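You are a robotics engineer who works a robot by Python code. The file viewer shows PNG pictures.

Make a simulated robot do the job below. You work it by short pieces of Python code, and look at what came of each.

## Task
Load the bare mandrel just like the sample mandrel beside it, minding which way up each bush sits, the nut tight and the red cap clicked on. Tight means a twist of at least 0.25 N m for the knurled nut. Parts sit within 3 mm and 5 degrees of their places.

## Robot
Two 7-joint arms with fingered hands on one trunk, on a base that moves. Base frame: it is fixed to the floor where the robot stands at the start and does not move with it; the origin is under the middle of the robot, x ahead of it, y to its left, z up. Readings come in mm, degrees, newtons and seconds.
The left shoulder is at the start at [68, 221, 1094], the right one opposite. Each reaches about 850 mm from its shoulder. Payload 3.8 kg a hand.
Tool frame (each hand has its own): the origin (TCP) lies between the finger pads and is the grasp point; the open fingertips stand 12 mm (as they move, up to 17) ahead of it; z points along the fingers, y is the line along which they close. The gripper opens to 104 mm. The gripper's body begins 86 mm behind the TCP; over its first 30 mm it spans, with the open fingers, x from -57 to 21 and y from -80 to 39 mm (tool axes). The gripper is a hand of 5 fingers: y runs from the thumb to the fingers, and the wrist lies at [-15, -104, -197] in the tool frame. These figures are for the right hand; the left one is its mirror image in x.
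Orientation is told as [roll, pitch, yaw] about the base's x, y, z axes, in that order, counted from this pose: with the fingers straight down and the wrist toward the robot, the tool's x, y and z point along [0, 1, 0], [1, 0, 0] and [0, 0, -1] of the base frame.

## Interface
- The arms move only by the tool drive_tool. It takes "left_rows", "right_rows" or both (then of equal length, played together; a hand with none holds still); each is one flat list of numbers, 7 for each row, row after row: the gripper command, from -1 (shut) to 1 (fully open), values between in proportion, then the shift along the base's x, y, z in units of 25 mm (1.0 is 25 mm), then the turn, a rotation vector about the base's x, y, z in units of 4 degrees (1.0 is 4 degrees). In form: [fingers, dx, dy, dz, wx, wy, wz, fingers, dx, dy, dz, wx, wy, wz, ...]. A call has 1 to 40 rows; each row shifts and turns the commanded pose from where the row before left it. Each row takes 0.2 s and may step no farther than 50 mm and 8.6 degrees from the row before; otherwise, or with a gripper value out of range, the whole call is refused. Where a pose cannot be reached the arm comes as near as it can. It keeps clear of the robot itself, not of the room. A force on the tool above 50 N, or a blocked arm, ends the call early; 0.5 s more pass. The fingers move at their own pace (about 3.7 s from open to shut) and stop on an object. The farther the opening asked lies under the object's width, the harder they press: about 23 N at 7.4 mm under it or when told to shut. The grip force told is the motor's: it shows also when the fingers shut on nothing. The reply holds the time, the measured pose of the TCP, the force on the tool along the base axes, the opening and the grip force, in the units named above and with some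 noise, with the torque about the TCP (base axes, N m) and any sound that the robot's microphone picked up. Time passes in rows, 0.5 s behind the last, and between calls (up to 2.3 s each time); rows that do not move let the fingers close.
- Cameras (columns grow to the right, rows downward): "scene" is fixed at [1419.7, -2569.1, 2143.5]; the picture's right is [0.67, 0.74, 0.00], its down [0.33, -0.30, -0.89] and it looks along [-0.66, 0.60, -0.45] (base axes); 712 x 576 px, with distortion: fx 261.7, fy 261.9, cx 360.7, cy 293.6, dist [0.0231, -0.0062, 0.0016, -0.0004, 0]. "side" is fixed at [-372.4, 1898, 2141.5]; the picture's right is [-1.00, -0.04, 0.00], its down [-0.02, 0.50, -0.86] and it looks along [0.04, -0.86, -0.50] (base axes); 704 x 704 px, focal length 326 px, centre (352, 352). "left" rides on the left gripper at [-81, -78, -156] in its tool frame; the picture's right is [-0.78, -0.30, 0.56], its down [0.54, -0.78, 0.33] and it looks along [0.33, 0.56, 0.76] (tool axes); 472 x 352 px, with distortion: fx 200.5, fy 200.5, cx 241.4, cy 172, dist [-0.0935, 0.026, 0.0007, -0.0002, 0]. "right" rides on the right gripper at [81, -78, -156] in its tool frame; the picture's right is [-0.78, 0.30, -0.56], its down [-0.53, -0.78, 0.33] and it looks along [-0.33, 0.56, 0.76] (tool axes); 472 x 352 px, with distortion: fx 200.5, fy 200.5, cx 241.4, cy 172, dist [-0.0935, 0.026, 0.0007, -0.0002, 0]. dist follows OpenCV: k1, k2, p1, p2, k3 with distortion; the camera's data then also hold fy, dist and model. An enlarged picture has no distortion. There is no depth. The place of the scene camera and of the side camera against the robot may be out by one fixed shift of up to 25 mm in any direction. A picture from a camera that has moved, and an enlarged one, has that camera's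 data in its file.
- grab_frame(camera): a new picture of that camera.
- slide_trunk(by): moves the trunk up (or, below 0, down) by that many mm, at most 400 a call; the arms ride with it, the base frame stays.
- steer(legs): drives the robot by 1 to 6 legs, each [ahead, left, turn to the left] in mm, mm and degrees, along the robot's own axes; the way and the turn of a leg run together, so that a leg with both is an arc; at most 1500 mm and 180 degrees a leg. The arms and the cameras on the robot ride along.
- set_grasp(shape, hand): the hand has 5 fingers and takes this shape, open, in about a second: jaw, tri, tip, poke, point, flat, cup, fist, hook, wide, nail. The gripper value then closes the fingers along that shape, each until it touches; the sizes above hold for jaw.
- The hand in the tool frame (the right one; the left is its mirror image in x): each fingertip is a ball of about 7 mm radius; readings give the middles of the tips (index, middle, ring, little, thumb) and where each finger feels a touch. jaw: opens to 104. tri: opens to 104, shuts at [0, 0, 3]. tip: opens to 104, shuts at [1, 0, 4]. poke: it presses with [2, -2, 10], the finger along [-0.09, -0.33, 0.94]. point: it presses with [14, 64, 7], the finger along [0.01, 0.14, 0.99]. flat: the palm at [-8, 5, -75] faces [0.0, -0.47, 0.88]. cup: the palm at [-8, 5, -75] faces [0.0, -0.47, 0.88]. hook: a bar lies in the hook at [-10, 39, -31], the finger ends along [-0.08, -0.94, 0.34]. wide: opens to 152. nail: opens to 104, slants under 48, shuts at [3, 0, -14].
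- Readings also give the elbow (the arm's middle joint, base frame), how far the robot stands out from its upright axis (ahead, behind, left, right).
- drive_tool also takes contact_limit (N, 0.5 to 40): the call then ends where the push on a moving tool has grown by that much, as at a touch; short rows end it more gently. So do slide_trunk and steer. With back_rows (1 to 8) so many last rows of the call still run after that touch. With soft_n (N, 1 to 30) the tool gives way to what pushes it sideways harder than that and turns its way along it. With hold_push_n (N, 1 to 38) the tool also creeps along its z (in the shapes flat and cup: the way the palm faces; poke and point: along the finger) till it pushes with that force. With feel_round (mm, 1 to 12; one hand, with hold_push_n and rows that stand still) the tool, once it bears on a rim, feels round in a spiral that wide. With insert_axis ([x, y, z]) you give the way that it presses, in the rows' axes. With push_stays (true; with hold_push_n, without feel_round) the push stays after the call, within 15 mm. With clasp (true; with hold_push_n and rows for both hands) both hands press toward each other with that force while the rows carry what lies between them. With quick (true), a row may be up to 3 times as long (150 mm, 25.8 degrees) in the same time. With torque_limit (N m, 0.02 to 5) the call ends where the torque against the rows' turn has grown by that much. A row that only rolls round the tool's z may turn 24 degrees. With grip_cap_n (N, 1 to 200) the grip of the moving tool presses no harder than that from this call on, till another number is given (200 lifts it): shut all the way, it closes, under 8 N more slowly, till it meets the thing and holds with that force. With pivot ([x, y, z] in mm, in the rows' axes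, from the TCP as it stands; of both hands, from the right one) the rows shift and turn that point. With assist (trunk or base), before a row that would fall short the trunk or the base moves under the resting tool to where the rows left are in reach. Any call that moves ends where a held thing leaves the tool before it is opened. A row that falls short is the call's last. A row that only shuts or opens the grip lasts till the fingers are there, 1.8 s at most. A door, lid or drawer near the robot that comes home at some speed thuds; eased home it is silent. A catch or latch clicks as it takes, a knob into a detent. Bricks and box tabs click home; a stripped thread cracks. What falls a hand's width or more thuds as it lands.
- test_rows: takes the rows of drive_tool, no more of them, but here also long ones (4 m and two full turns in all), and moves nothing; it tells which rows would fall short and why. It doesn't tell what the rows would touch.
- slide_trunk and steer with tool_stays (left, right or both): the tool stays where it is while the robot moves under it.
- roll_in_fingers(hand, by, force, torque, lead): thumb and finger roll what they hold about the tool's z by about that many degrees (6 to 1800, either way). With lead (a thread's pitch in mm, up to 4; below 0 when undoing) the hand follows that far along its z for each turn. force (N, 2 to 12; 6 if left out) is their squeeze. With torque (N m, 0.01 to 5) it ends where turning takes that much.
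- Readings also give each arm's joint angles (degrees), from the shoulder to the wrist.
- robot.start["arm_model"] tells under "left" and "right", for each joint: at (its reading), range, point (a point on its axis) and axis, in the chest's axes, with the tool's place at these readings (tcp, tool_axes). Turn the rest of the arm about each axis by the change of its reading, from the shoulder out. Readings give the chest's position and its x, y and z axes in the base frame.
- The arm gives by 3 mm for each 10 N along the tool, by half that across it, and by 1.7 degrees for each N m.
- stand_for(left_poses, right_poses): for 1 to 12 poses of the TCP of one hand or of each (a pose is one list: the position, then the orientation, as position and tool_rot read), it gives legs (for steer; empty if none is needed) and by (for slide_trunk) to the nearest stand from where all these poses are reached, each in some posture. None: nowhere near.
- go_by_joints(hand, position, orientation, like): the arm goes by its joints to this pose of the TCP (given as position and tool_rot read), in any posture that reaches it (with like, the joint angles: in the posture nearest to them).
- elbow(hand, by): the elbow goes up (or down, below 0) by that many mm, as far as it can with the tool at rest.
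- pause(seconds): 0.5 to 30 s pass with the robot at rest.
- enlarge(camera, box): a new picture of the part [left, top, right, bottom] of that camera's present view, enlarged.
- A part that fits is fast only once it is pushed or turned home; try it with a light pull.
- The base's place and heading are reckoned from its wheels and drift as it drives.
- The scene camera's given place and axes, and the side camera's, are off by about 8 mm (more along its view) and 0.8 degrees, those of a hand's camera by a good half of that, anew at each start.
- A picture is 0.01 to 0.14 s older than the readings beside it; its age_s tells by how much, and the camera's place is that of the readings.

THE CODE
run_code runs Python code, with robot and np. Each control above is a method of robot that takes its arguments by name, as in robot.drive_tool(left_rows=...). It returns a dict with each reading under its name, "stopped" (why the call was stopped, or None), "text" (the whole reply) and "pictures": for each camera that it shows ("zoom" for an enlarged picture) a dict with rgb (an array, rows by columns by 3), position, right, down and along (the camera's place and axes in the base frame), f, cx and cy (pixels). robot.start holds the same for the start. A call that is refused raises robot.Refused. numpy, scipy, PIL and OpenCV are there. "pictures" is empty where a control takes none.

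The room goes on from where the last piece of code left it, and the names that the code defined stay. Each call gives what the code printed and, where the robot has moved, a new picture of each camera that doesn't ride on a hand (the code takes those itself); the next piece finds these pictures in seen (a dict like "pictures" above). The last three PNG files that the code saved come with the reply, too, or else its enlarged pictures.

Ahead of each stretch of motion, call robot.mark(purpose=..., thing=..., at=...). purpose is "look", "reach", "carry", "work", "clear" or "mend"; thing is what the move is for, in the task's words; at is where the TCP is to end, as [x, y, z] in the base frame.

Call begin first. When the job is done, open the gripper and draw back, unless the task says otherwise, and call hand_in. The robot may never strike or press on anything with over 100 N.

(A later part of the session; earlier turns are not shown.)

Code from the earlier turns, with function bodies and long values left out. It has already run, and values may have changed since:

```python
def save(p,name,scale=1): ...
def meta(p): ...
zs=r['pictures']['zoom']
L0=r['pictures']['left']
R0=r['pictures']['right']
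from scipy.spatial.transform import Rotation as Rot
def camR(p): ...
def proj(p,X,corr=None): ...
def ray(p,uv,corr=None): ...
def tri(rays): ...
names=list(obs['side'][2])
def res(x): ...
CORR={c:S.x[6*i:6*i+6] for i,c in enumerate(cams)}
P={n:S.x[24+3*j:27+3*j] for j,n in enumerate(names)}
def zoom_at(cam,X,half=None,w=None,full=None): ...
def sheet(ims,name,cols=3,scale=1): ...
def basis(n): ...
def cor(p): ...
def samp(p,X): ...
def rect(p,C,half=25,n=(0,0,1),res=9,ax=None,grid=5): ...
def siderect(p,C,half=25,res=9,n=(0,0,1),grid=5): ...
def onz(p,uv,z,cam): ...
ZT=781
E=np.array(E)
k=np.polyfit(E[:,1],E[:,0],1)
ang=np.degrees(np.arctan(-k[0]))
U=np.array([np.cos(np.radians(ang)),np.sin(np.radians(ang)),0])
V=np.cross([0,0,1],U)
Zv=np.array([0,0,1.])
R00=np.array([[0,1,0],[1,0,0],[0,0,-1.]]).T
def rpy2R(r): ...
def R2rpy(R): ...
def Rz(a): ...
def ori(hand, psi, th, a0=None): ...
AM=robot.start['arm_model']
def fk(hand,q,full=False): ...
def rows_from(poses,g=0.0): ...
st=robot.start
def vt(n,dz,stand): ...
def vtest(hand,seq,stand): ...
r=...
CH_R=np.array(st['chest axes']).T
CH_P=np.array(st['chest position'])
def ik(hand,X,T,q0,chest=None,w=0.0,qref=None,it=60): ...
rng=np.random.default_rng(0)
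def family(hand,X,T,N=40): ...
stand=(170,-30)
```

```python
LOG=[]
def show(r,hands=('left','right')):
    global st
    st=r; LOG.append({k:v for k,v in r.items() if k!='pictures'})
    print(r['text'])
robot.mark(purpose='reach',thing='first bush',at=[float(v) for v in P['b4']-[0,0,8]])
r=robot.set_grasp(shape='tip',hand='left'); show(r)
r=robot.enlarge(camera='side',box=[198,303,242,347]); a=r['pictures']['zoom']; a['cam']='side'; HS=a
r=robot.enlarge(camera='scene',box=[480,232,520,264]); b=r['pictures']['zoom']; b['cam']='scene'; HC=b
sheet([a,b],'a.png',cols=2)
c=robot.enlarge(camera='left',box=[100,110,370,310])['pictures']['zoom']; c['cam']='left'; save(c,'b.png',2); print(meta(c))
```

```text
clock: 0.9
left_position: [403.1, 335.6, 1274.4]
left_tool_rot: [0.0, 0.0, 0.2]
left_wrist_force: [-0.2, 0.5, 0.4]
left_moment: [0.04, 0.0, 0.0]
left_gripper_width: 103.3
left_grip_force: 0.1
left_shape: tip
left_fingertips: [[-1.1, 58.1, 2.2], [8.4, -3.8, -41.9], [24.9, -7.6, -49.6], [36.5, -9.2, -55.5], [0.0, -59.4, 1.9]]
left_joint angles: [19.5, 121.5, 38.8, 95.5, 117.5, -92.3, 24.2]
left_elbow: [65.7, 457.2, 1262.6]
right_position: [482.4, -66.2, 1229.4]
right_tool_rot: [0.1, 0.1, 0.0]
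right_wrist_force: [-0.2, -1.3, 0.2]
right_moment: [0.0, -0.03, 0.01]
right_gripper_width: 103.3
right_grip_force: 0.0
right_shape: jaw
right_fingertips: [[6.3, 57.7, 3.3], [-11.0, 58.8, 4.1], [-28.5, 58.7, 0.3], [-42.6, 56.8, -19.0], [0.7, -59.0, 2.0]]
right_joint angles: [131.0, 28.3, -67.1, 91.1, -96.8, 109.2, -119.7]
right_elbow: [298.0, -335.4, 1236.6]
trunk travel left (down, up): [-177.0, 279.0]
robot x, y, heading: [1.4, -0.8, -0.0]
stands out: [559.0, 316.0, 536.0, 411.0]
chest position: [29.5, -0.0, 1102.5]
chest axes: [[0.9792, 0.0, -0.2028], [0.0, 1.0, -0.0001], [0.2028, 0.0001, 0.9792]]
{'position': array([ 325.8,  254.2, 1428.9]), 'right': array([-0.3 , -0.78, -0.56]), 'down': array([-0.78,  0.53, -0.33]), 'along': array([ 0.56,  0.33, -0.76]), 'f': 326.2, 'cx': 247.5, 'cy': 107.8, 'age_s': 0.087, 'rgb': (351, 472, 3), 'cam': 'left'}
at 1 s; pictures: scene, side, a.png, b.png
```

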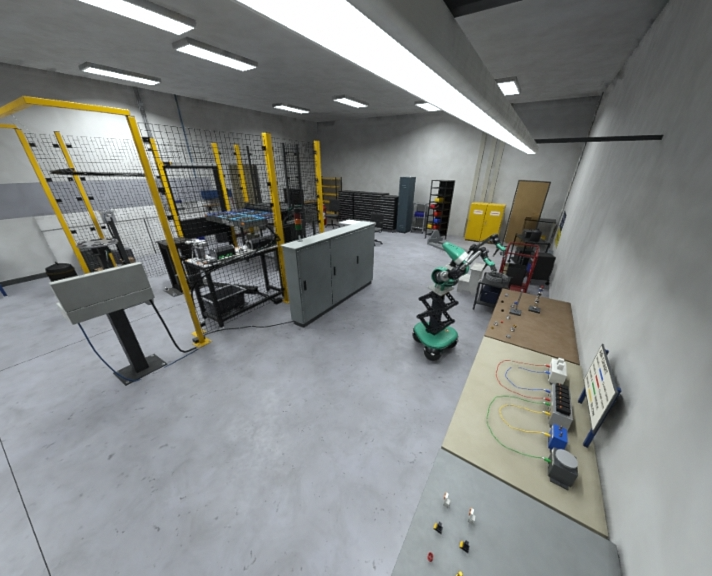

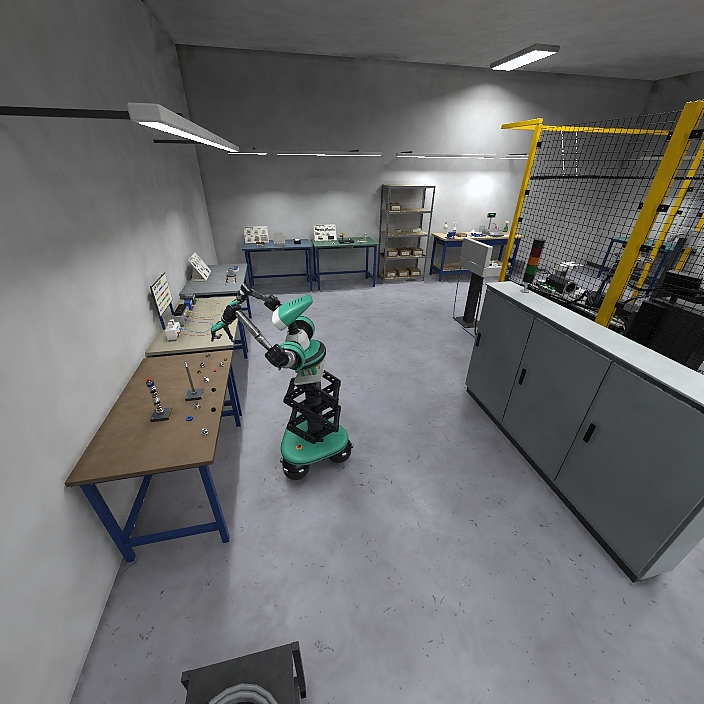

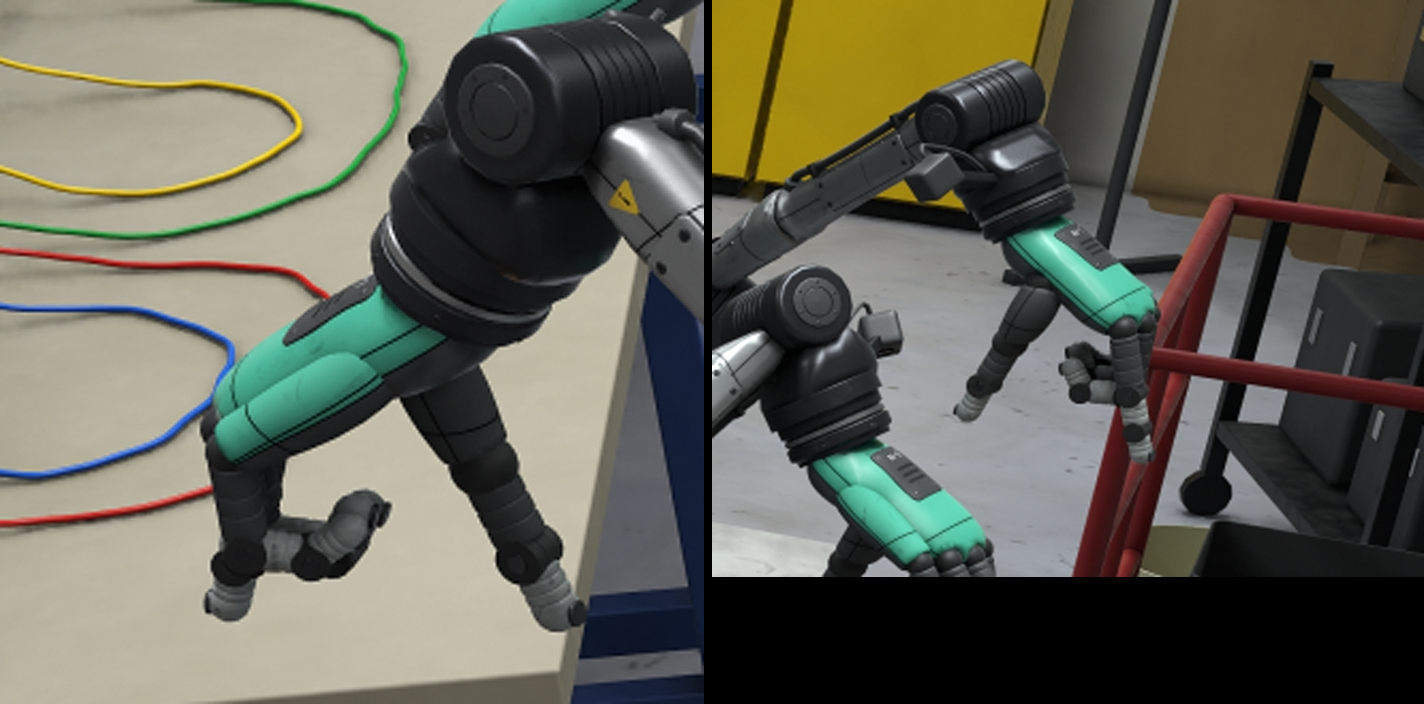

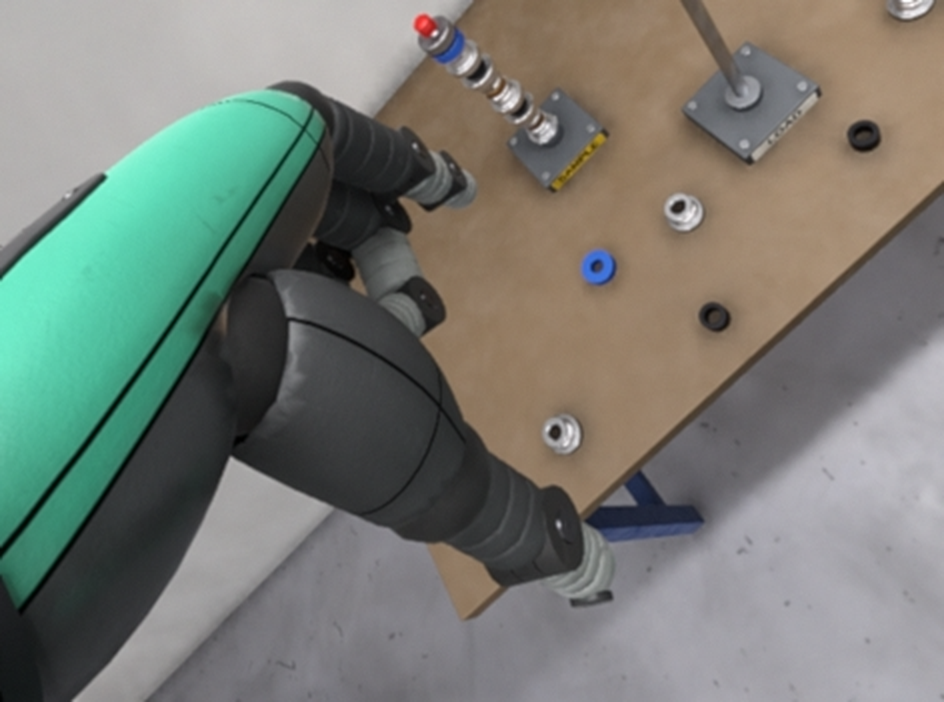

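```python
np.set_printoptions(precision=0)
XL=np.array([490,210,990.]);TL=ori('left',60,35,0)
XR=np.array([520,-270,990.]);TR=ori('right',50,35,0)
FL=family('left',XL,TL,60);print(FL)
FR=family('right',XR,TR,60);print(FR)
np.set_printoptions(precision=2)
```

```text
[[  33.   17.    6.  139.   25. -110.   56.  199.  309.  847.]
 [  41.  -21.   16.  139.   -9. -115.   19.  227.  126.  866.]
 [  32.   31.    3.  139.   35. -104.   67.  184.  371.  871.]
 [  41.  -23.   17.  139.  -11. -115.   17.  227.  117.  871.]
 [  41.  -23.   17.  139.  -11. -115.   16.  227.  115.  872.]
 [  41.  -23.   17.  139.  -11. -115.   16.  227.  115.  872.]
 [  41.  -23.   17.  139.  -11. -115.   16.  227.  115.  872.]
 [  41.  -23.   17.  139.  -11. -115.   16.  227.  115.  872.]
 [  41.  -23.   17.  139.  -11. -115.   16.  227.  115.  872.]
 [  41.  -23.   17.  139.  -11. -115.   16.  227.  115.  872.]
 [  41.  -23.   17.  139.  -11. -115.   16.  227.  115.  872.]
 [  33.   60.   -5.  139.   51.  -85.   87.  150.  473.  968.]
 [  33.   60.   -5.  139.   51.  -85.   87.  149.  473.  968.]
 [  38.   73.  -12.  139.   56.  -76.   94.  135.  498. 1023.]
 [  41.   77.  -17.  139.   57.  -73.   96.  131.  503. 1042.]
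 [  71.   84.  -48.  139.   60.  -66.  101.  122.  509. 1086.]
 [ -66.   94.   88.  139.   61.  -63.  103.  119.  510. 1104.]
 [ -17.   97.   37.  139.   62.  -59.  105.  114.  509. 1130.]
 [ -15.   97.   36.  139.   62.  -59.  106.  114.  509. 1132.]
 [ -14.   97.   34.  139.   62.  -58.  106.  114.  508. 1133.]
 [ -13.   98.   34.  139.   62.  -58.  106.  114.  508. 1134.]
 [  -6.   99.   26.  139.   62.  -56.  107.  112.  507. 1144.]
 [   4.  105.   15.  139.   64.  -51.  110.  108.  501. 1174.]
 [  11.  122.    4.  139.   65.  -37.  120.   99.  467. 1252.]
 [  12.  136.   -0.  139.   62.  -26.  131.   97.  423. 1305.]
 [  12.  138.   -1.  139.   61.  -24.  133.   97.  415. 1313.]
 [  32.   39.    1.  139. -140.   99. -106.  174.  406.  893.]
 [  35.   68.   -9.  139. -126.   79.  -88.  140.  491. 1004.]
 [  61.   83.  -38.  139. -121.   67.  -80.  124.  509. 1078.]
 [  64.   84.  -41.  139. -121.   67.  -80.  123.  509. 1080.]
 [ -66.   94.   88.  139. -119.   63.  -77.  119.  510. 1104.]
 [ 168.   82. -147.  139. -118.   58.  -74.  114.  508. 1134.]
 [  12.  145.   -2.  139. -124.   19.  -38.   98.  389. 1333.]]
[[  38.    3.   15.  133.    7. -111.   41.  225. -245.  847.]
 [  36.   14.   11.  133.   16. -109.   52.  210. -297.  849.]
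 [  36.   15.   11.  133.   17. -109.   53.  208. -304.  850.]
 [  34.   21.   10.  133.   22. -107.   58.  200. -331.  856.]
 [  45.  -18.   22.  133.  -12. -110.   20.  247. -144.  875.]
 [  48.  -23.   25.  133.  -17. -109.   15.  252. -119.  890.]
 [  48.  -23.   25.  133.  -17. -109.   15.  252. -119.  890.]
 [  48.  -23.   25.  133.  -17. -109.   15.  252. -119.  890.]
 [  48.  -23.   25.  133.  -17. -109.   15.  252. -119.  890.]
 [  48.  -23.   25.  133.  -17. -109.   15.  252. -119.  890.]
 [  48.  -23.   25.  133.  -17. -109.   15.  252. -119.  890.]
 [  31.   50.    2.  133.   41.  -93.   81.  158. -445.  928.]
 [  32.   72.   -6.  133.   52.  -78.   95.  128. -498. 1019.]
 [  45.   83.  -22.  133.   56.  -70.  101.  117. -510. 1071.]
 [  75.   87.  -54.  133.   57.  -66.  103.  113. -511. 1092.]
 [  86.   87.  -65.  133.   58.  -66.  104.  112. -511. 1096.]
 [  91.   87.  -70.  133.   58.  -66.  104.  112. -511. 1097.]
 [ 108.   87.  -87.  133.   58.  -65.  104.  111. -511. 1101.]
 [ -66.   93.   87.  133.   58.  -65.  105.  111. -511. 1102.]
 [ 135.   87. -114.  133.   58.  -64.  105.  110. -511. 1108.]
 [ -37.   93.   58.  133.   59.  -64.  105.  110. -511. 1110.]
 [   5.  101.   13.  133.   61.  -57.  110.  104. -507. 1153.]
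 [   6.  102.   12.  133.   61.  -56.  110.  104. -506. 1156.]
 [  11.  132.   -3.  133.   64.  -31.  129.  100. -438. 1290.]
 [  10.  144.   -6.  133.   59.  -22.  141.  105. -394. 1329.]
 [  10.  147.   -7.  133.   57.  -19.  145.  107. -383. 1336.]
 [  10.  147.   -7.  133.   57.  -19.  145.  107. -383. 1336.]
 [  47.  -22.   24.  133.  164.  109. -164.  251. -124.  886.]
 [  48.  -23.   25.  133.  163.  109. -165.  252. -119.  890.]
 [  34.   76.   -9.  133. -126.   75.  -83.  124. -504. 1037.]
 [  35.   77.  -10.  133. -126.   74.  -82.  123. -505. 1042.]
 [  63.   86.  -41.  133. -123.   67.  -77.  114. -511. 1087.]
 [  87.   87.  -65.  133. -122.   66.  -76.  112. -511. 1096.]
 [  94.   87.  -73.  133. -122.   66.  -76.  112. -511. 1098.]
 [ 110.   87.  -89.  133. -122.   65.  -76.  111. -511. 1101.]
 [ 111.   87.  -90.  133. -122.   65.  -76.  111. -511. 1102.]
 [ -66.   93.   87.  133. -122.   65.  -75.  111. -511. 1102.]
 [ 118.   87.  -97.  133. -122.   65.  -75.  111. -511. 1103.]
 [ -59.   93.   80.  133. -122.   65.  -75.  111. -511. 1104.]
 [ 127.   87. -107.  133. -122.   64.  -75.  111. -511. 1106.]
 [ 138.   87. -117.  133. -122.   64.  -75.  110. -511. 1109.]]
at 1 s; pictures: none, as the robot has not moved
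```

```python
np.set_printoptions(precision=0)
def simseq(hand,seq,stand,q0,dz=0):
    q=np.array(q0,float);prev=None
    for a in seq:
        X=vt(a[0],a[1],stand);cur=np.r_[X,a[2],a[3]]
        for s in ([1] if prev is None else np.linspace(0,1,9)[1:]):
            c=cur if prev is None else prev+(cur-prev)*s
            q,e,el,wr=ik(hand,c[:3],ori(hand,c[3],c[4],0),q,chest=(CH_P+[0,0,dz],CH_R),w=0.1,it=20)
        prev=cur;print(a,q,round(e,1),el,wr)
for dz in (0,90):
    print('dz',dz)
    simseq('left',[('b4',18,60,35),('top',300,65,35),('top',50,65,35),('b5',150,100,-20),('b5',19,140,-80),('b5',150,140,-80),('top',300,90,100),('top',100,90,100),('kB',10,50,35)],stand,[40,25,-20,110,20,-80,70],dz)
    simseq('right',[('brB',8,50,35),('top',300,75,35),('top',70,75,35),('b1',150,100,-20),('b1',19,140,-80),('b1',150,140,-80),('top',300,90,100),('top',160,90,100),('nut',8,70,0),('top',280,110,0)],stand,[40,25,-20,110,20,-80,70],dz)
np.set_printoptions(precision=2)
```

```text
dz 0
('b4', 18, 60, 35) [ 17.  33. -15. 121.  17. -67.  73.] 0.0 [120. 374. 849.] [398. 231. 952.]
('top', 300, 65, 35) [ 80.  26. -40. 108.  40. -98.  87.] 0.0 [ 328.  332. 1014.] [ 442.  115. 1234.]
('top', 50, 65, 35) [ 58.  38. -59. 110.  22. -68. 100.] 0.0 [255. 382. 935.] [442. 115. 984.]
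('b5', 150, 100, -20) [ 67. 102. -53. 126.  66. -58.  19.] 0.0 [  49.  512. 1130.] [ 355.  392. 1122.]
('b5', 19, 140, -80) [ 43.  95. -84. 123. -62. -54.  57.] 0.0 [  73.  514. 1092.] [253. 383. 849.]
('b5', 150, 140, -80) [ 44. 116. -69. 140. -46. -44.  55.] 0.0 [  22.  496. 1186.] [253. 383. 980.]
('top', 300, 90, 100) [-66. 123.  66. 106.  80.  24. 108.] 8.3 [ 249.  451. 1122.] [ 486.  237. 1038.]
('top', 100, 90, 100) [-66. 147.  29.  87.  98.  65. 100.] 69.4 [ 321.  368. 1123.] [503. 260. 871.]
('kB', 10, 50, 35) [-33. 147.  -2. 141. 164.  56.  20.] 52.1 [ 260.  381. 1249.] [281. 258. 944.]
('brB', 8, 50, 35) [ 23.  32. -12. 108.  17. -64.  74.] 0.0 [ 146. -373.  856.] [ 450. -279.  942.]
('top', 300, 75, 35) [ 82.  14. -43.  99.  39. -94.  83.] 0.0 [ 347. -273. 1019.] [ 456.  -49. 1234.]
('top', 70, 75, 35) [ 65.  27. -63. 103.  26. -67.  94.] 0.0 [ 294. -328.  941.] [ 456.  -49. 1004.]
('b1', 150, 100, -20) [ 81.  86. -63. 137.  56. -78.  37.] 0.0 [ 116. -511. 1091.] [ 344. -276. 1122.]
('b1', 19, 140, -80) [ 42.  81. -85. 133. -52. -66.  35.] 0.0 [ 108. -505. 1032.] [ 243. -267.  849.]
('b1', 150, 140, -80) [ 44. 100. -66. 144. -30. -62.  27.] 75.1 [  67. -514. 1120.] [ 267. -302.  966.]
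('top', 300, 90, 100) [ 49.  25. -34. 104.  72. -23.  72.] 0.0 [ 251. -331.  893.] [ 485. -146. 1032.]
('top', 160, 90, 100) [ 32.  15. -27.  93. 101. -26.  23.] 0.0 [ 192. -285.  836.] [ 485. -146.  892.]
('nut', 8, 70, 0) [ 41.  69. -33.  89.  50. -58.  37.] 0.0 [ 150. -488. 1002.] [ 477. -455.  986.]
('top', 280, 110, 0) [103.  14. -64.  82.  61. -89.  42.] 0.0 [ 358. -266. 1116.] [ 497.   -4. 1258.]
dz 90
('b4', 18, 60, 35) [ 12.  30. -18. 110.  11. -52.  73.] 0.0 [ 96. 361. 928.] [398. 231. 952.]
('top', 300, 65, 35) [ 59.  21. -32. 113.  24. -95.  80.] 0.0 [ 291.  308. 1014.] [ 442.  115. 1234.]
('top', 50, 65, 35) [ 37.  28. -45. 102.   8. -60.  89.] 0.0 [201. 338. 950.] [442. 115. 984.]
('b5', 150, 100, -20) [ 35. 103. -40. 125.  50. -44.  35.] 0.0 [  70.  510. 1238.] [ 355.  392. 1122.]
('b5', 19, 140, -80) [ 16.  80. -63. 107. -71. -55.  61.] 0.0 [  87.  503. 1107.] [253. 383. 849.]
('b5', 150, 140, -80) [ 18. 103. -58. 129. -56. -55.  59.] 0.0 [  80.  511. 1229.] [253. 383. 980.]
('top', 300, 90, 100) [ 29.  18. -11. 100.  96. -39.  33.] 0.0 [181. 307. 927.] [ 485.  237. 1032.]
('top', 100, 90, 100) [ 25.   3.  -1.  68. 109. -55. -10.] 0.0 [165. 235. 908.] [485. 237. 832.]
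('kB', 10, 50, 35) [-17.   9.   4. 128.   4. -51.  57.] 0.0 [-42. 270. 917.] [286. 258. 944.]
('brB', 8, 50, 35) [ 19.  29. -15.  97.  12. -50.  74.] 0.0 [ 130. -357.  932.] [ 450. -279.  942.]
('top', 300, 75, 35) [ 64.  11. -39. 104.  25. -90.  77.] 0.0 [ 313. -260. 1027.] [ 456.  -49. 1234.]
('top', 70, 75, 35) [ 47.  20. -54.  95.  13. -59.  86.] 0.0 [ 246. -299.  965.] [ 456.  -49. 1004.]
('b1', 150, 100, -20) [ 52.  85. -53. 136.  39. -70.  43.] 0.0 [ 115. -510. 1158.] [ 344. -276. 1122.]
('b1', 19, 140, -80) [ 25.  69. -74. 116. -64. -64.  41.] 0.0 [ 107. -483. 1058.] [ 243. -267.  849.]
('b1', 150, 140, -80) [ 24.  86. -61. 139. -47. -64.  31.] 0.0 [  92. -511. 1143.] [ 243. -267.  980.]
('top', 300, 90, 100) [ 35.  16. -25.  99.  87. -27.  41.] 0.0 [ 205. -287.  933.] [ 485. -146. 1032.]
('top', 160, 90, 100) [ 26.   3. -16.  80. 106. -38.  -0.] 0.0 [ 167. -227.  908.] [ 485. -146.  892.]
('nut', 8, 70, 0) [ 31.  57. -24.  81.  40. -52.  32.] 0.0 [ 151. -458. 1033.] [ 477. -455.  986.]
('top', 280, 110, 0) [ 86.  14. -58.  89.  46. -89.  40.] 0.0 [ 351. -266. 1121.] [ 497.   -4. 1258.]
at 1 s; pictures: none, as the robot has not moved
```

```python
robot.mark(purpose='reach',thing='first bush and brass spacer',at=[float(v) for v in P['b4']-[0,0,8]])
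r=robot.set_grasp(shape='tip',hand='right')
r=robot.slide_trunk(by=100); show(r)
def chest(): return np.array(st['chest position']),np.array(st['chest axes']).T
np.set_printoptions(precision=0)
XL=np.array([510,215,960.]);TL=ori('left',60,35,0)
XR=np.array([560,-280,960.]);TR=ori('right',50,35,0)
QL=ik('left',XL,TL,[25,28,-15,115,15,-75,70],chest());QR=ik('right',XR,TR,[25,28,-15,115,15,-75,70],chest());print(QL,QR)
for h,Q,X in (('left',QL,XL),('right',QR,XR)):
    q0=np.array(st[h+'_joint angles']);cp,cR=chest()
    for s in np.linspace(0,1,9):
        x,t,pts,_=fk(h,q0+(Q[0]-q0)*s,True);print(h,cR@x+cp,cR@pts[5]+cp)
np.set_printoptions(precision=2)
```

```text
clock: 3.6
left_position: [404.6, 335.1, 1373.2]
left_tool_rot: [0.0, -0.2, 0.1]
left_wrist_force: [0.0, -0.3, 0.6]
left_moment: [-0.03, -0.02, 0.0]
left_gripper_width: 103.7
left_grip_force: 0.0
left_shape: tip
left_fingertips: [[0.0, 57.3, 2.1], [9.5, -4.6, -46.3], [25.5, -7.7, -54.5], [36.3, -8.1, -60.6], [-0.4, -60.6, 1.8]]
left_joint angles: [9.2, 124.8, 35.8, 93.0, 118.5, -86.4, 22.2]
left_elbow: [48.4, 451.7, 1384.9]
right_position: [484.1, -65.3, 1327.6]
right_tool_rot: [-0.1, 0.2, -0.1]
right_wrist_force: [0.5, 0.6, 0.7]
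right_moment: [0.0, 0.0, 0.02]
right_gripper_width: 104.2
right_grip_force: 0.0
right_shape: tip
right_fingertips: [[1.1, 57.9, 1.3], [-8.8, -3.7, -47.4], [-25.7, -8.7, -55.8], [-35.9, -8.9, -61.4], [0.1, -59.7, 2.2]]
right_joint angles: [122.9, 27.0, -69.8, 86.3, -99.1, 105.6, -123.4]
right_elbow: [269.8, -328.1, 1339.7]
trunk travel left (down, up): [-277.0, 179.0]
robot x, y, heading: [1.4, -0.8, -0.0]
stands out: [552.0, 316.0, 527.0, 405.0]
chest position: [-4.3, 0.5, 1206.3]
chest axes: [[0.9963, 0.0, -0.0857], [0.0, 1.0, -0.0002], [0.0857, 0.0002, 0.9963]]
(array([ 10.,  35.,  -5., 126.,  27., -73.,  67.]), np.float64(5.4269859366247657e-08), array([ 86., 388., 967.]), array([ 357.,  272., 1113.])) (array([ 16.,  35.,  -3., 115.,  24., -73.,  69.]), np.float64(3.818840135025307e-08), array([ 111., -387.,  973.]), array([ 399., -309., 1113.]))
left [ 405.  337. 1373.] [ 299.  352. 1570.]
left [ 427.  394. 1309.] [ 321.  406. 1506.]
left [ 445.  431. 1236.] [ 340.  440. 1434.]
left [ 460.  443. 1161.] [ 355.  453. 1358.]
left [ 473.  432. 1089.] [ 366.  446. 1285.]
left [ 485.  400. 1028.] [ 372.  420. 1220.]
left [495. 349. 983.] [ 372.  379. 1168.]
left [504. 285. 960.] [ 367.  328. 1132.]
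left [510. 215. 960.] [ 357.  272. 1113.]
right [ 484.  -65. 1328.] [ 381.  -79. 1526.]
right [ 461.   50. 1315.] [ 410.  -95. 1478.]
right [ 438.  101. 1374.] [ 434. -116. 1428.]
right [ 467.   69. 1447.] [ 450. -142. 1375.]
right [ 546.  -22. 1461.] [ 460. -173. 1320.]
right [ 629. -126. 1387.] [ 460. -206. 1264.]
right [ 668. -209. 1248.] [ 450. -241. 1209.]
right [ 642. -258. 1092.] [ 429. -276. 1158.]
right [ 560. -280.  960.] [ 399. -309. 1113.]
at 4 s; pictures: scene, side
```

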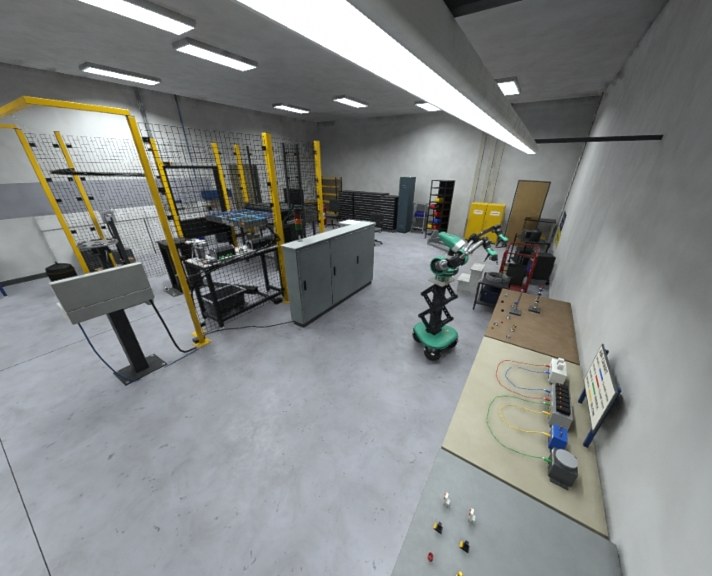

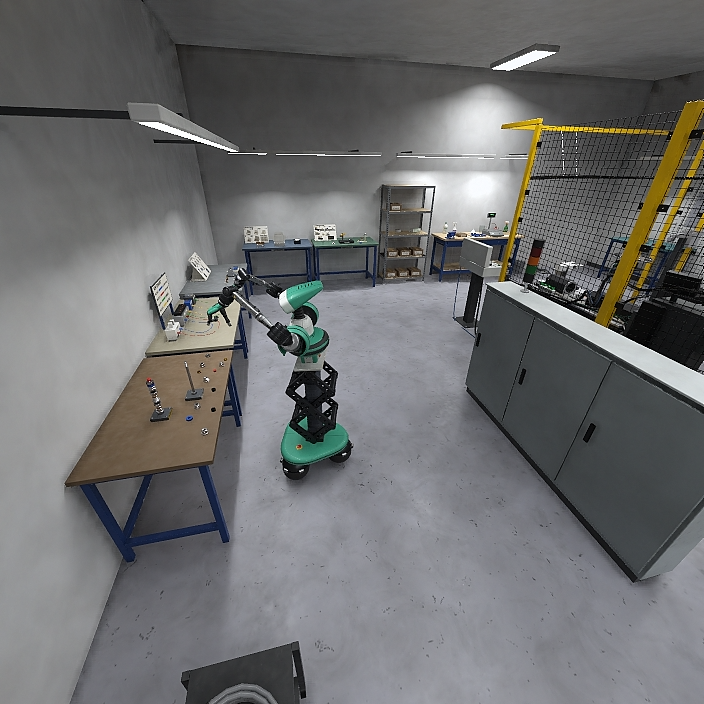

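```python
def fl(x): return [round(float(v),3) for v in x]
def brief(r,hands=('left','right')):
    global st
    st=r; LOG.append({k:v for k,v in r.items() if k!='pictures'})
    skip=('trunk travel','stands out','chest axes')+tuple(h+'_' for h in ('left','right') if h not in hands)+tuple(h+'_shape' for h in hands)
    print('\n'.join(l for l in r['text'].split('\n') if not l.startswith(skip)))
    if r['stopped']: print('STOPPED',r['stopped'])
robot.mark(purpose='reach',thing='first bush',at=fl(XL))
r=robot.go_by_joints(hand='left',position=fl(XL),orientation=fl(R2rpy(TL)),like=fl(QL[0])); brief(r,['left'])
robot.mark(purpose='reach',thing='brass spacer',at=fl(XR))
try:
    r=robot.go_by_joints(hand='right',position=fl(XR),orientation=fl(R2rpy(TR)),like=fl(QR[0])); brief(r,['right'])
except robot.Refused as e: print(e)
```

```text
clock: 6.7
left_position: [508.7, 215.5, 959.7]
left_tool_rot: [-35.0, -0.2, 29.9]
left_wrist_force: [0.1, 0.1, 0.7]
left_moment: [-0.02, 0.01, 0.0]
left_gripper_width: 103.7
left_grip_force: 0.1
left_fingertips: [[0.0, 57.3, 2.1], [9.5, -4.6, -46.3], [25.5, -7.7, -54.5], [36.3, -8.1, -60.6], [-0.4, -60.6, 1.8]]
left_joint angles: [11.4, 43.7, -9.3, 125.6, 29.3, -69.8, 74.2]
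left_elbow: [88.6, 418.5, 993.2]
robot x, y, heading: [1.4, -0.8, -0.0]
chest position: [-4.6, 0.5, 1205.9]
clock: 10.9
right_position: [559.9, -280.7, 959.7]
right_tool_rot: [35.1, -0.2, -40.1]
right_wrist_force: [-1.2, 0.1, 0.7]
right_moment: [-0.01, 0.03, -0.01]
right_gripper_width: 104.3
right_grip_force: 0.0
right_fingertips: [[-0.2, 58.1, 1.7], [-8.8, -3.7, -47.4], [-25.7, -8.7, -55.8], [-35.9, -8.9, -61.4], [0.1, -59.7, 2.2]]
right_joint angles: [16.3, 33.7, -2.7, 114.8, 23.2, -73.2, 68.1]
right_elbow: [112.2, -381.7, 967.0]
robot x, y, heading: [1.4, -0.8, -0.0]
chest position: [-4.8, -0.1, 1205.4]
at 11 s; pictures: scene, side
```

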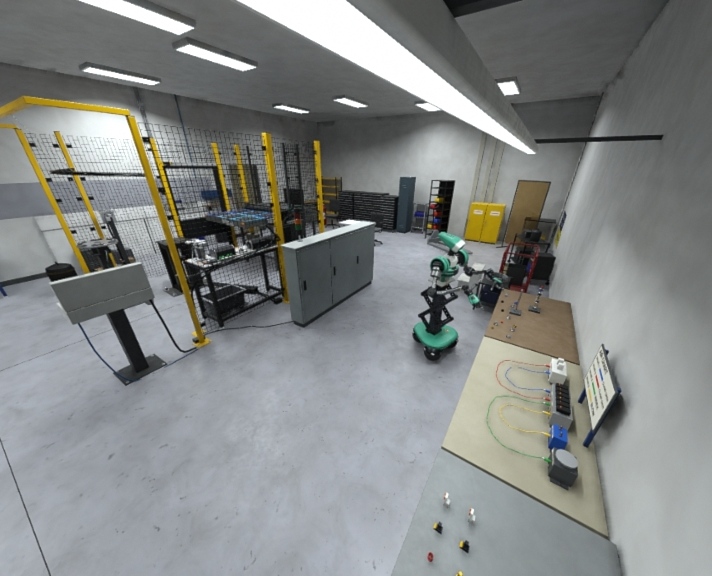

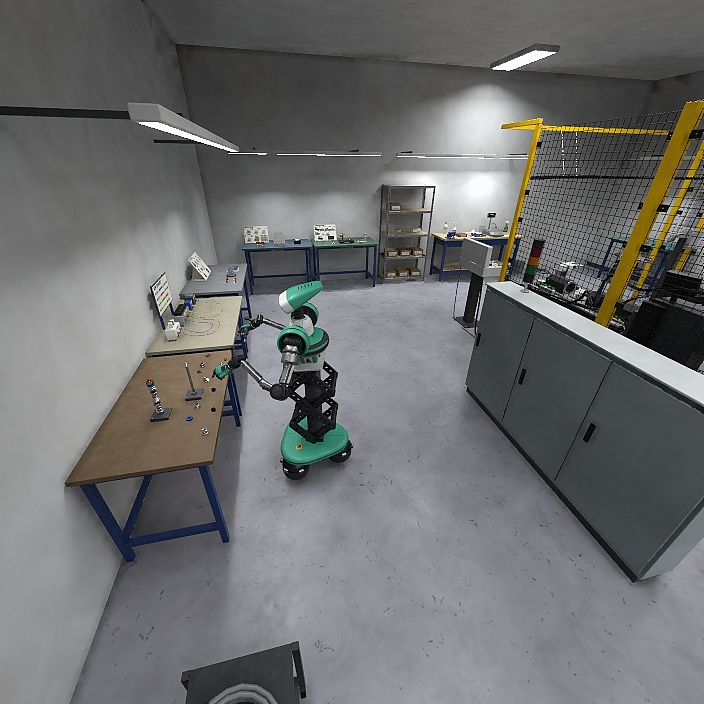

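```python
def vt2(hand,seq,stand):
    r=vtest(hand,seq,stand); return r['text'].split('\n')[0]
for stand in [(195,-30),(160,-30)]:
  for pg,pp in [(140,90),(155,85),(170,80)]:
    print(stand,pg,pp)
    print(vt2('left',[('b4',18,60,35),('top',300,65,35),('top',50,65,35),('b5',150,100,-20),('b5',60,pg,-83),('b5',19,pg,-83),('b5',100,pg,-83),('b4',280,(pg+pp)/2,7),('top',310,pp,97),('top',100,pp,97),('kB',100,50,35),('kB',10,50,35)],stand))
    print(vt2('right',[('brB',8,50,35),('top',300,75,35),('top',70,75,35),('b1',150,100,-20),('b1',60,pg,-83),('b1',19,pg,-83),('b1',100,pg,-83),('b3',280,(pg+pp)/2,7),('top',310,pp,97),('top',100,pp,97),('b2',100,50,35),('nut',8,70,0),('top',280,110,0)],stand))
VIEWS=[]
def survey(h,which=None,half=35):
    f=robot.grab_frame(camera=h)['pictures'][h];f['cam']=h;o={'full':f,'cam':h,'st':LOG[-1],'z':{}}
    for n in (which or names):
        d=(P[n]-f['position'])@f['along']
        if d<30: continue
        Y=(P[n]-f['position'])@camR(f).T
        if np.hypot(*Y[:2])/Y[2]>1.7: continue
        u,v=proj(f,P[n],CORR[h])[0]
        if 10<u<462 and 10<v<342: o['z'][n]=zoom_at(h,P[n]-[0,0,6],half=half,full=f)
    VIEWS.append(o);return o
a=survey('left');b=survey('right');print(list(a['z']),list(b['z']))
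sheet([a['full'],b['full']],'a.png',cols=2,scale=1.6)
sheet(list(a['z'].values())+list(b['z'].values()),'b.png',cols=5,scale=0.65)
```

```text
(195, -30) 140 90
every row is in reach
every row is in reach
(195, -30) 155 85
every row is in reach
every row is in reach
(195, -30) 170 80
every row is in reach
every row is in reach
(160, -30) 140 90
every row is in reach
every row is in reach
(160, -30) 155 85
every row is in reach
every row is in reach
(160, -30) 170 80
every row is in reach
every row is in reach
['b1', 'b2', 'brB', 'cap', 'b3', 'kA', 'b4', 'kB', 'blue', 'b5', 'top'] ['nut', 'brA', 'b1', 'b2', 'brB', 'cap', 'b3']
at 11 s; pictures: scene, side, a.png, b.png
```

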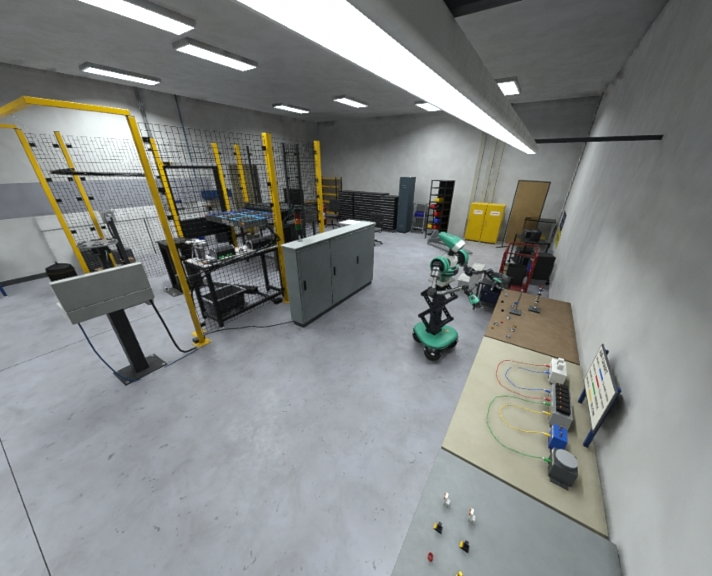

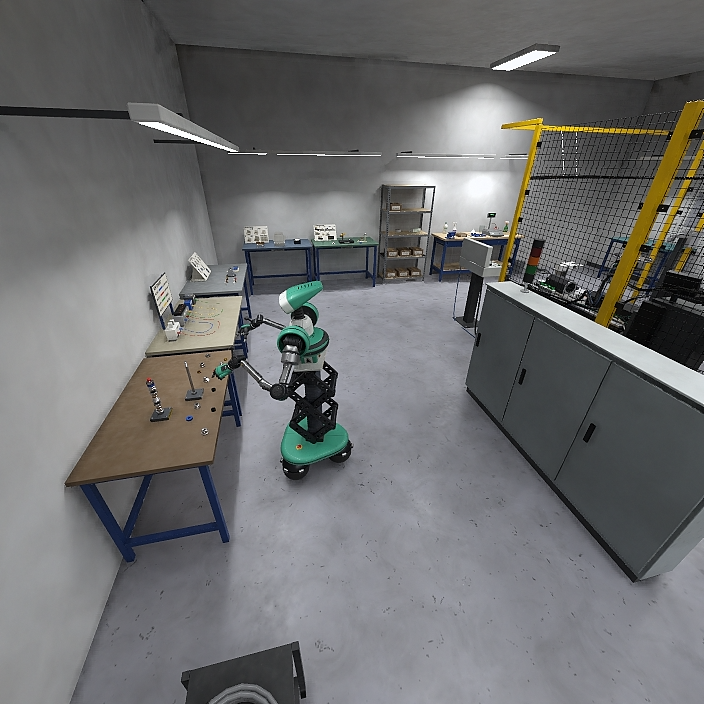

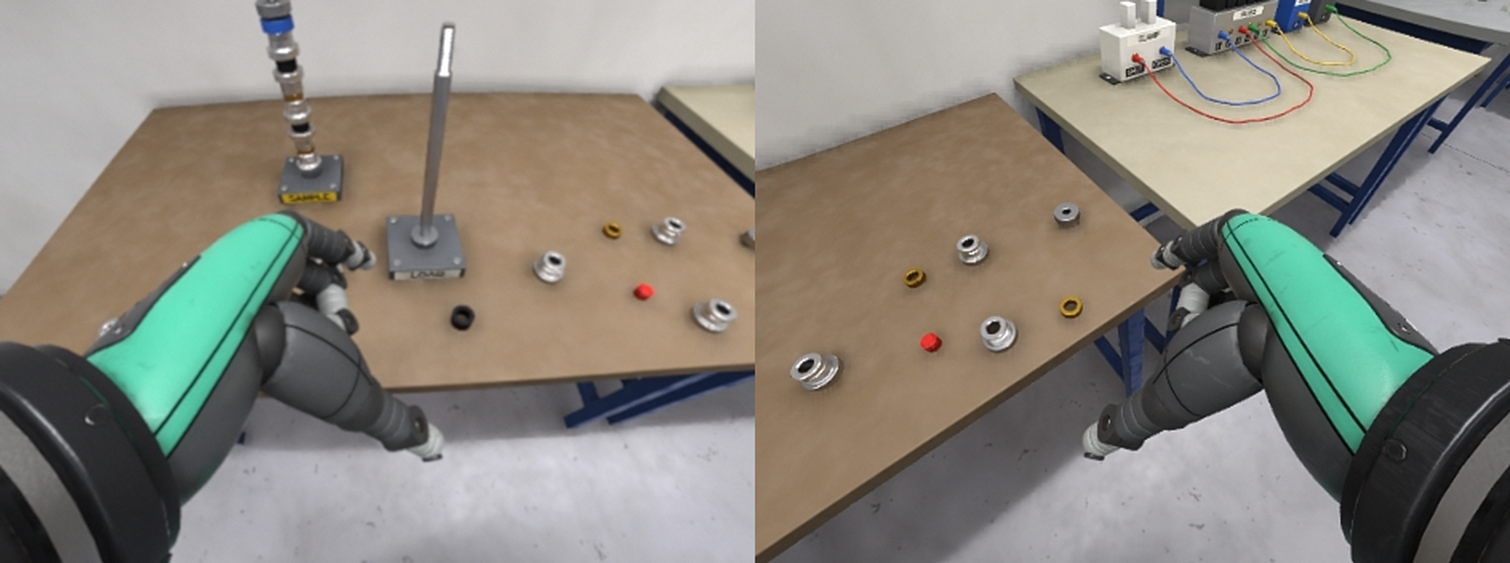

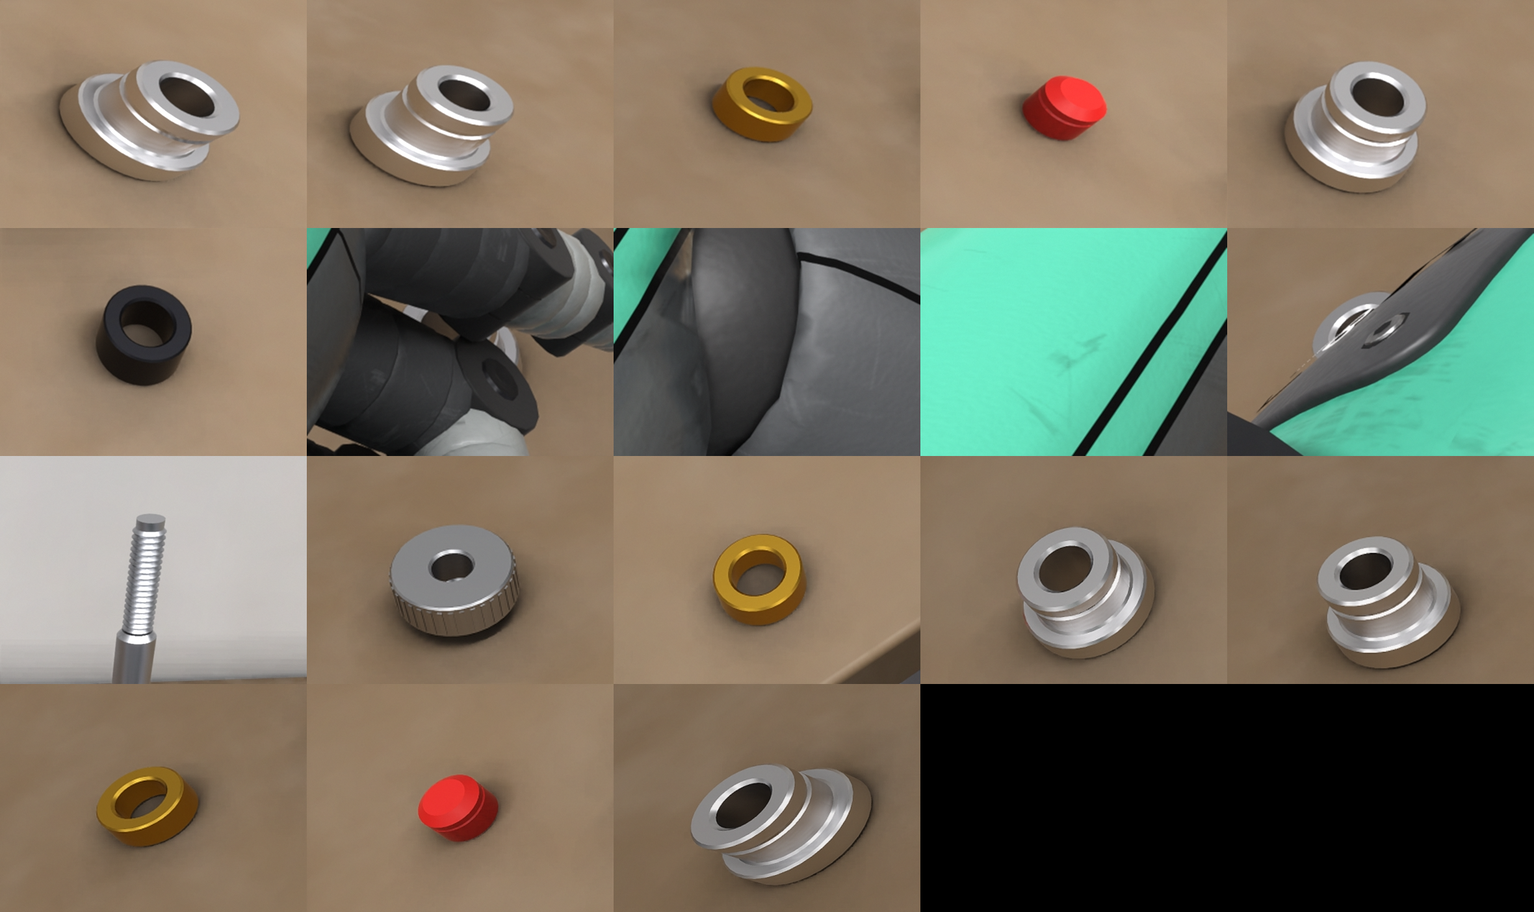

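```python
robot.mark(purpose='reach',thing='first bush',at=fl(U*700+V*185+Zv*960))
r=robot.steer(legs=[[192,-4,15.3]]); brief(r)
a=survey('left');b=survey('right');print(list(a['z']),list(b['z']))
sheet([a['full'],b['full']],'a.png',cols=2,scale=1.6)
sheet(list(a['z'].values())+list(b['z'].values()),'b.png',cols=5,scale=0.65)
```

```text
clock: 13.4
left_position: [630.8, 358.8, 958.3]
left_tool_rot: [-34.8, -0.1, 44.6]
left_wrist_force: [0.0, 0.2, 0.0]
left_moment: [0.01, -0.05, 0.0]
left_gripper_width: 103.7
left_grip_force: 0.1
left_fingertips: [[0.0, 57.3, 2.1], [9.5, -4.6, -46.3], [25.5, -7.7, -54.5], [36.3, -8.1, -60.6], [-0.4, -60.6, 1.8]]
left_joint angles: [11.5, 43.7, -9.3, 125.5, 29.4, -69.9, 74.2]
left_elbow: [171.8, 449.8, 991.0]
right_position: [803.3, -108.0, 957.7]
right_tool_rot: [34.9, -0.1, -25.5]
right_wrist_force: [0.3, 0.6, 0.6]
right_moment: [0.03, 0.01, 0.04]
right_gripper_width: 104.3
right_grip_force: 0.0
right_fingertips: [[-0.2, 58.1, 1.7], [-8.8, -3.7, -47.4], [-25.7, -8.7, -55.8], [-35.9, -8.9, -61.4], [0.1, -59.7, 2.2]]
right_joint angles: [16.4, 33.7, -2.7, 114.8, 23.2, -73.2, 68.0]
right_elbow: [397.8, -319.1, 966.9]
robot x, y, heading: [190.6, 21.5, 14.6]
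chest position: [187.1, 20.3, 1205.3]
['kA', 'b4', 'kB', 'blue', 'b5', 'scap'] ['nut', 'brA', 'b1', 'b2', 'brB', 'cap', 'b3']
at 13 s; pictures: scene, side, a.png, b.png
```

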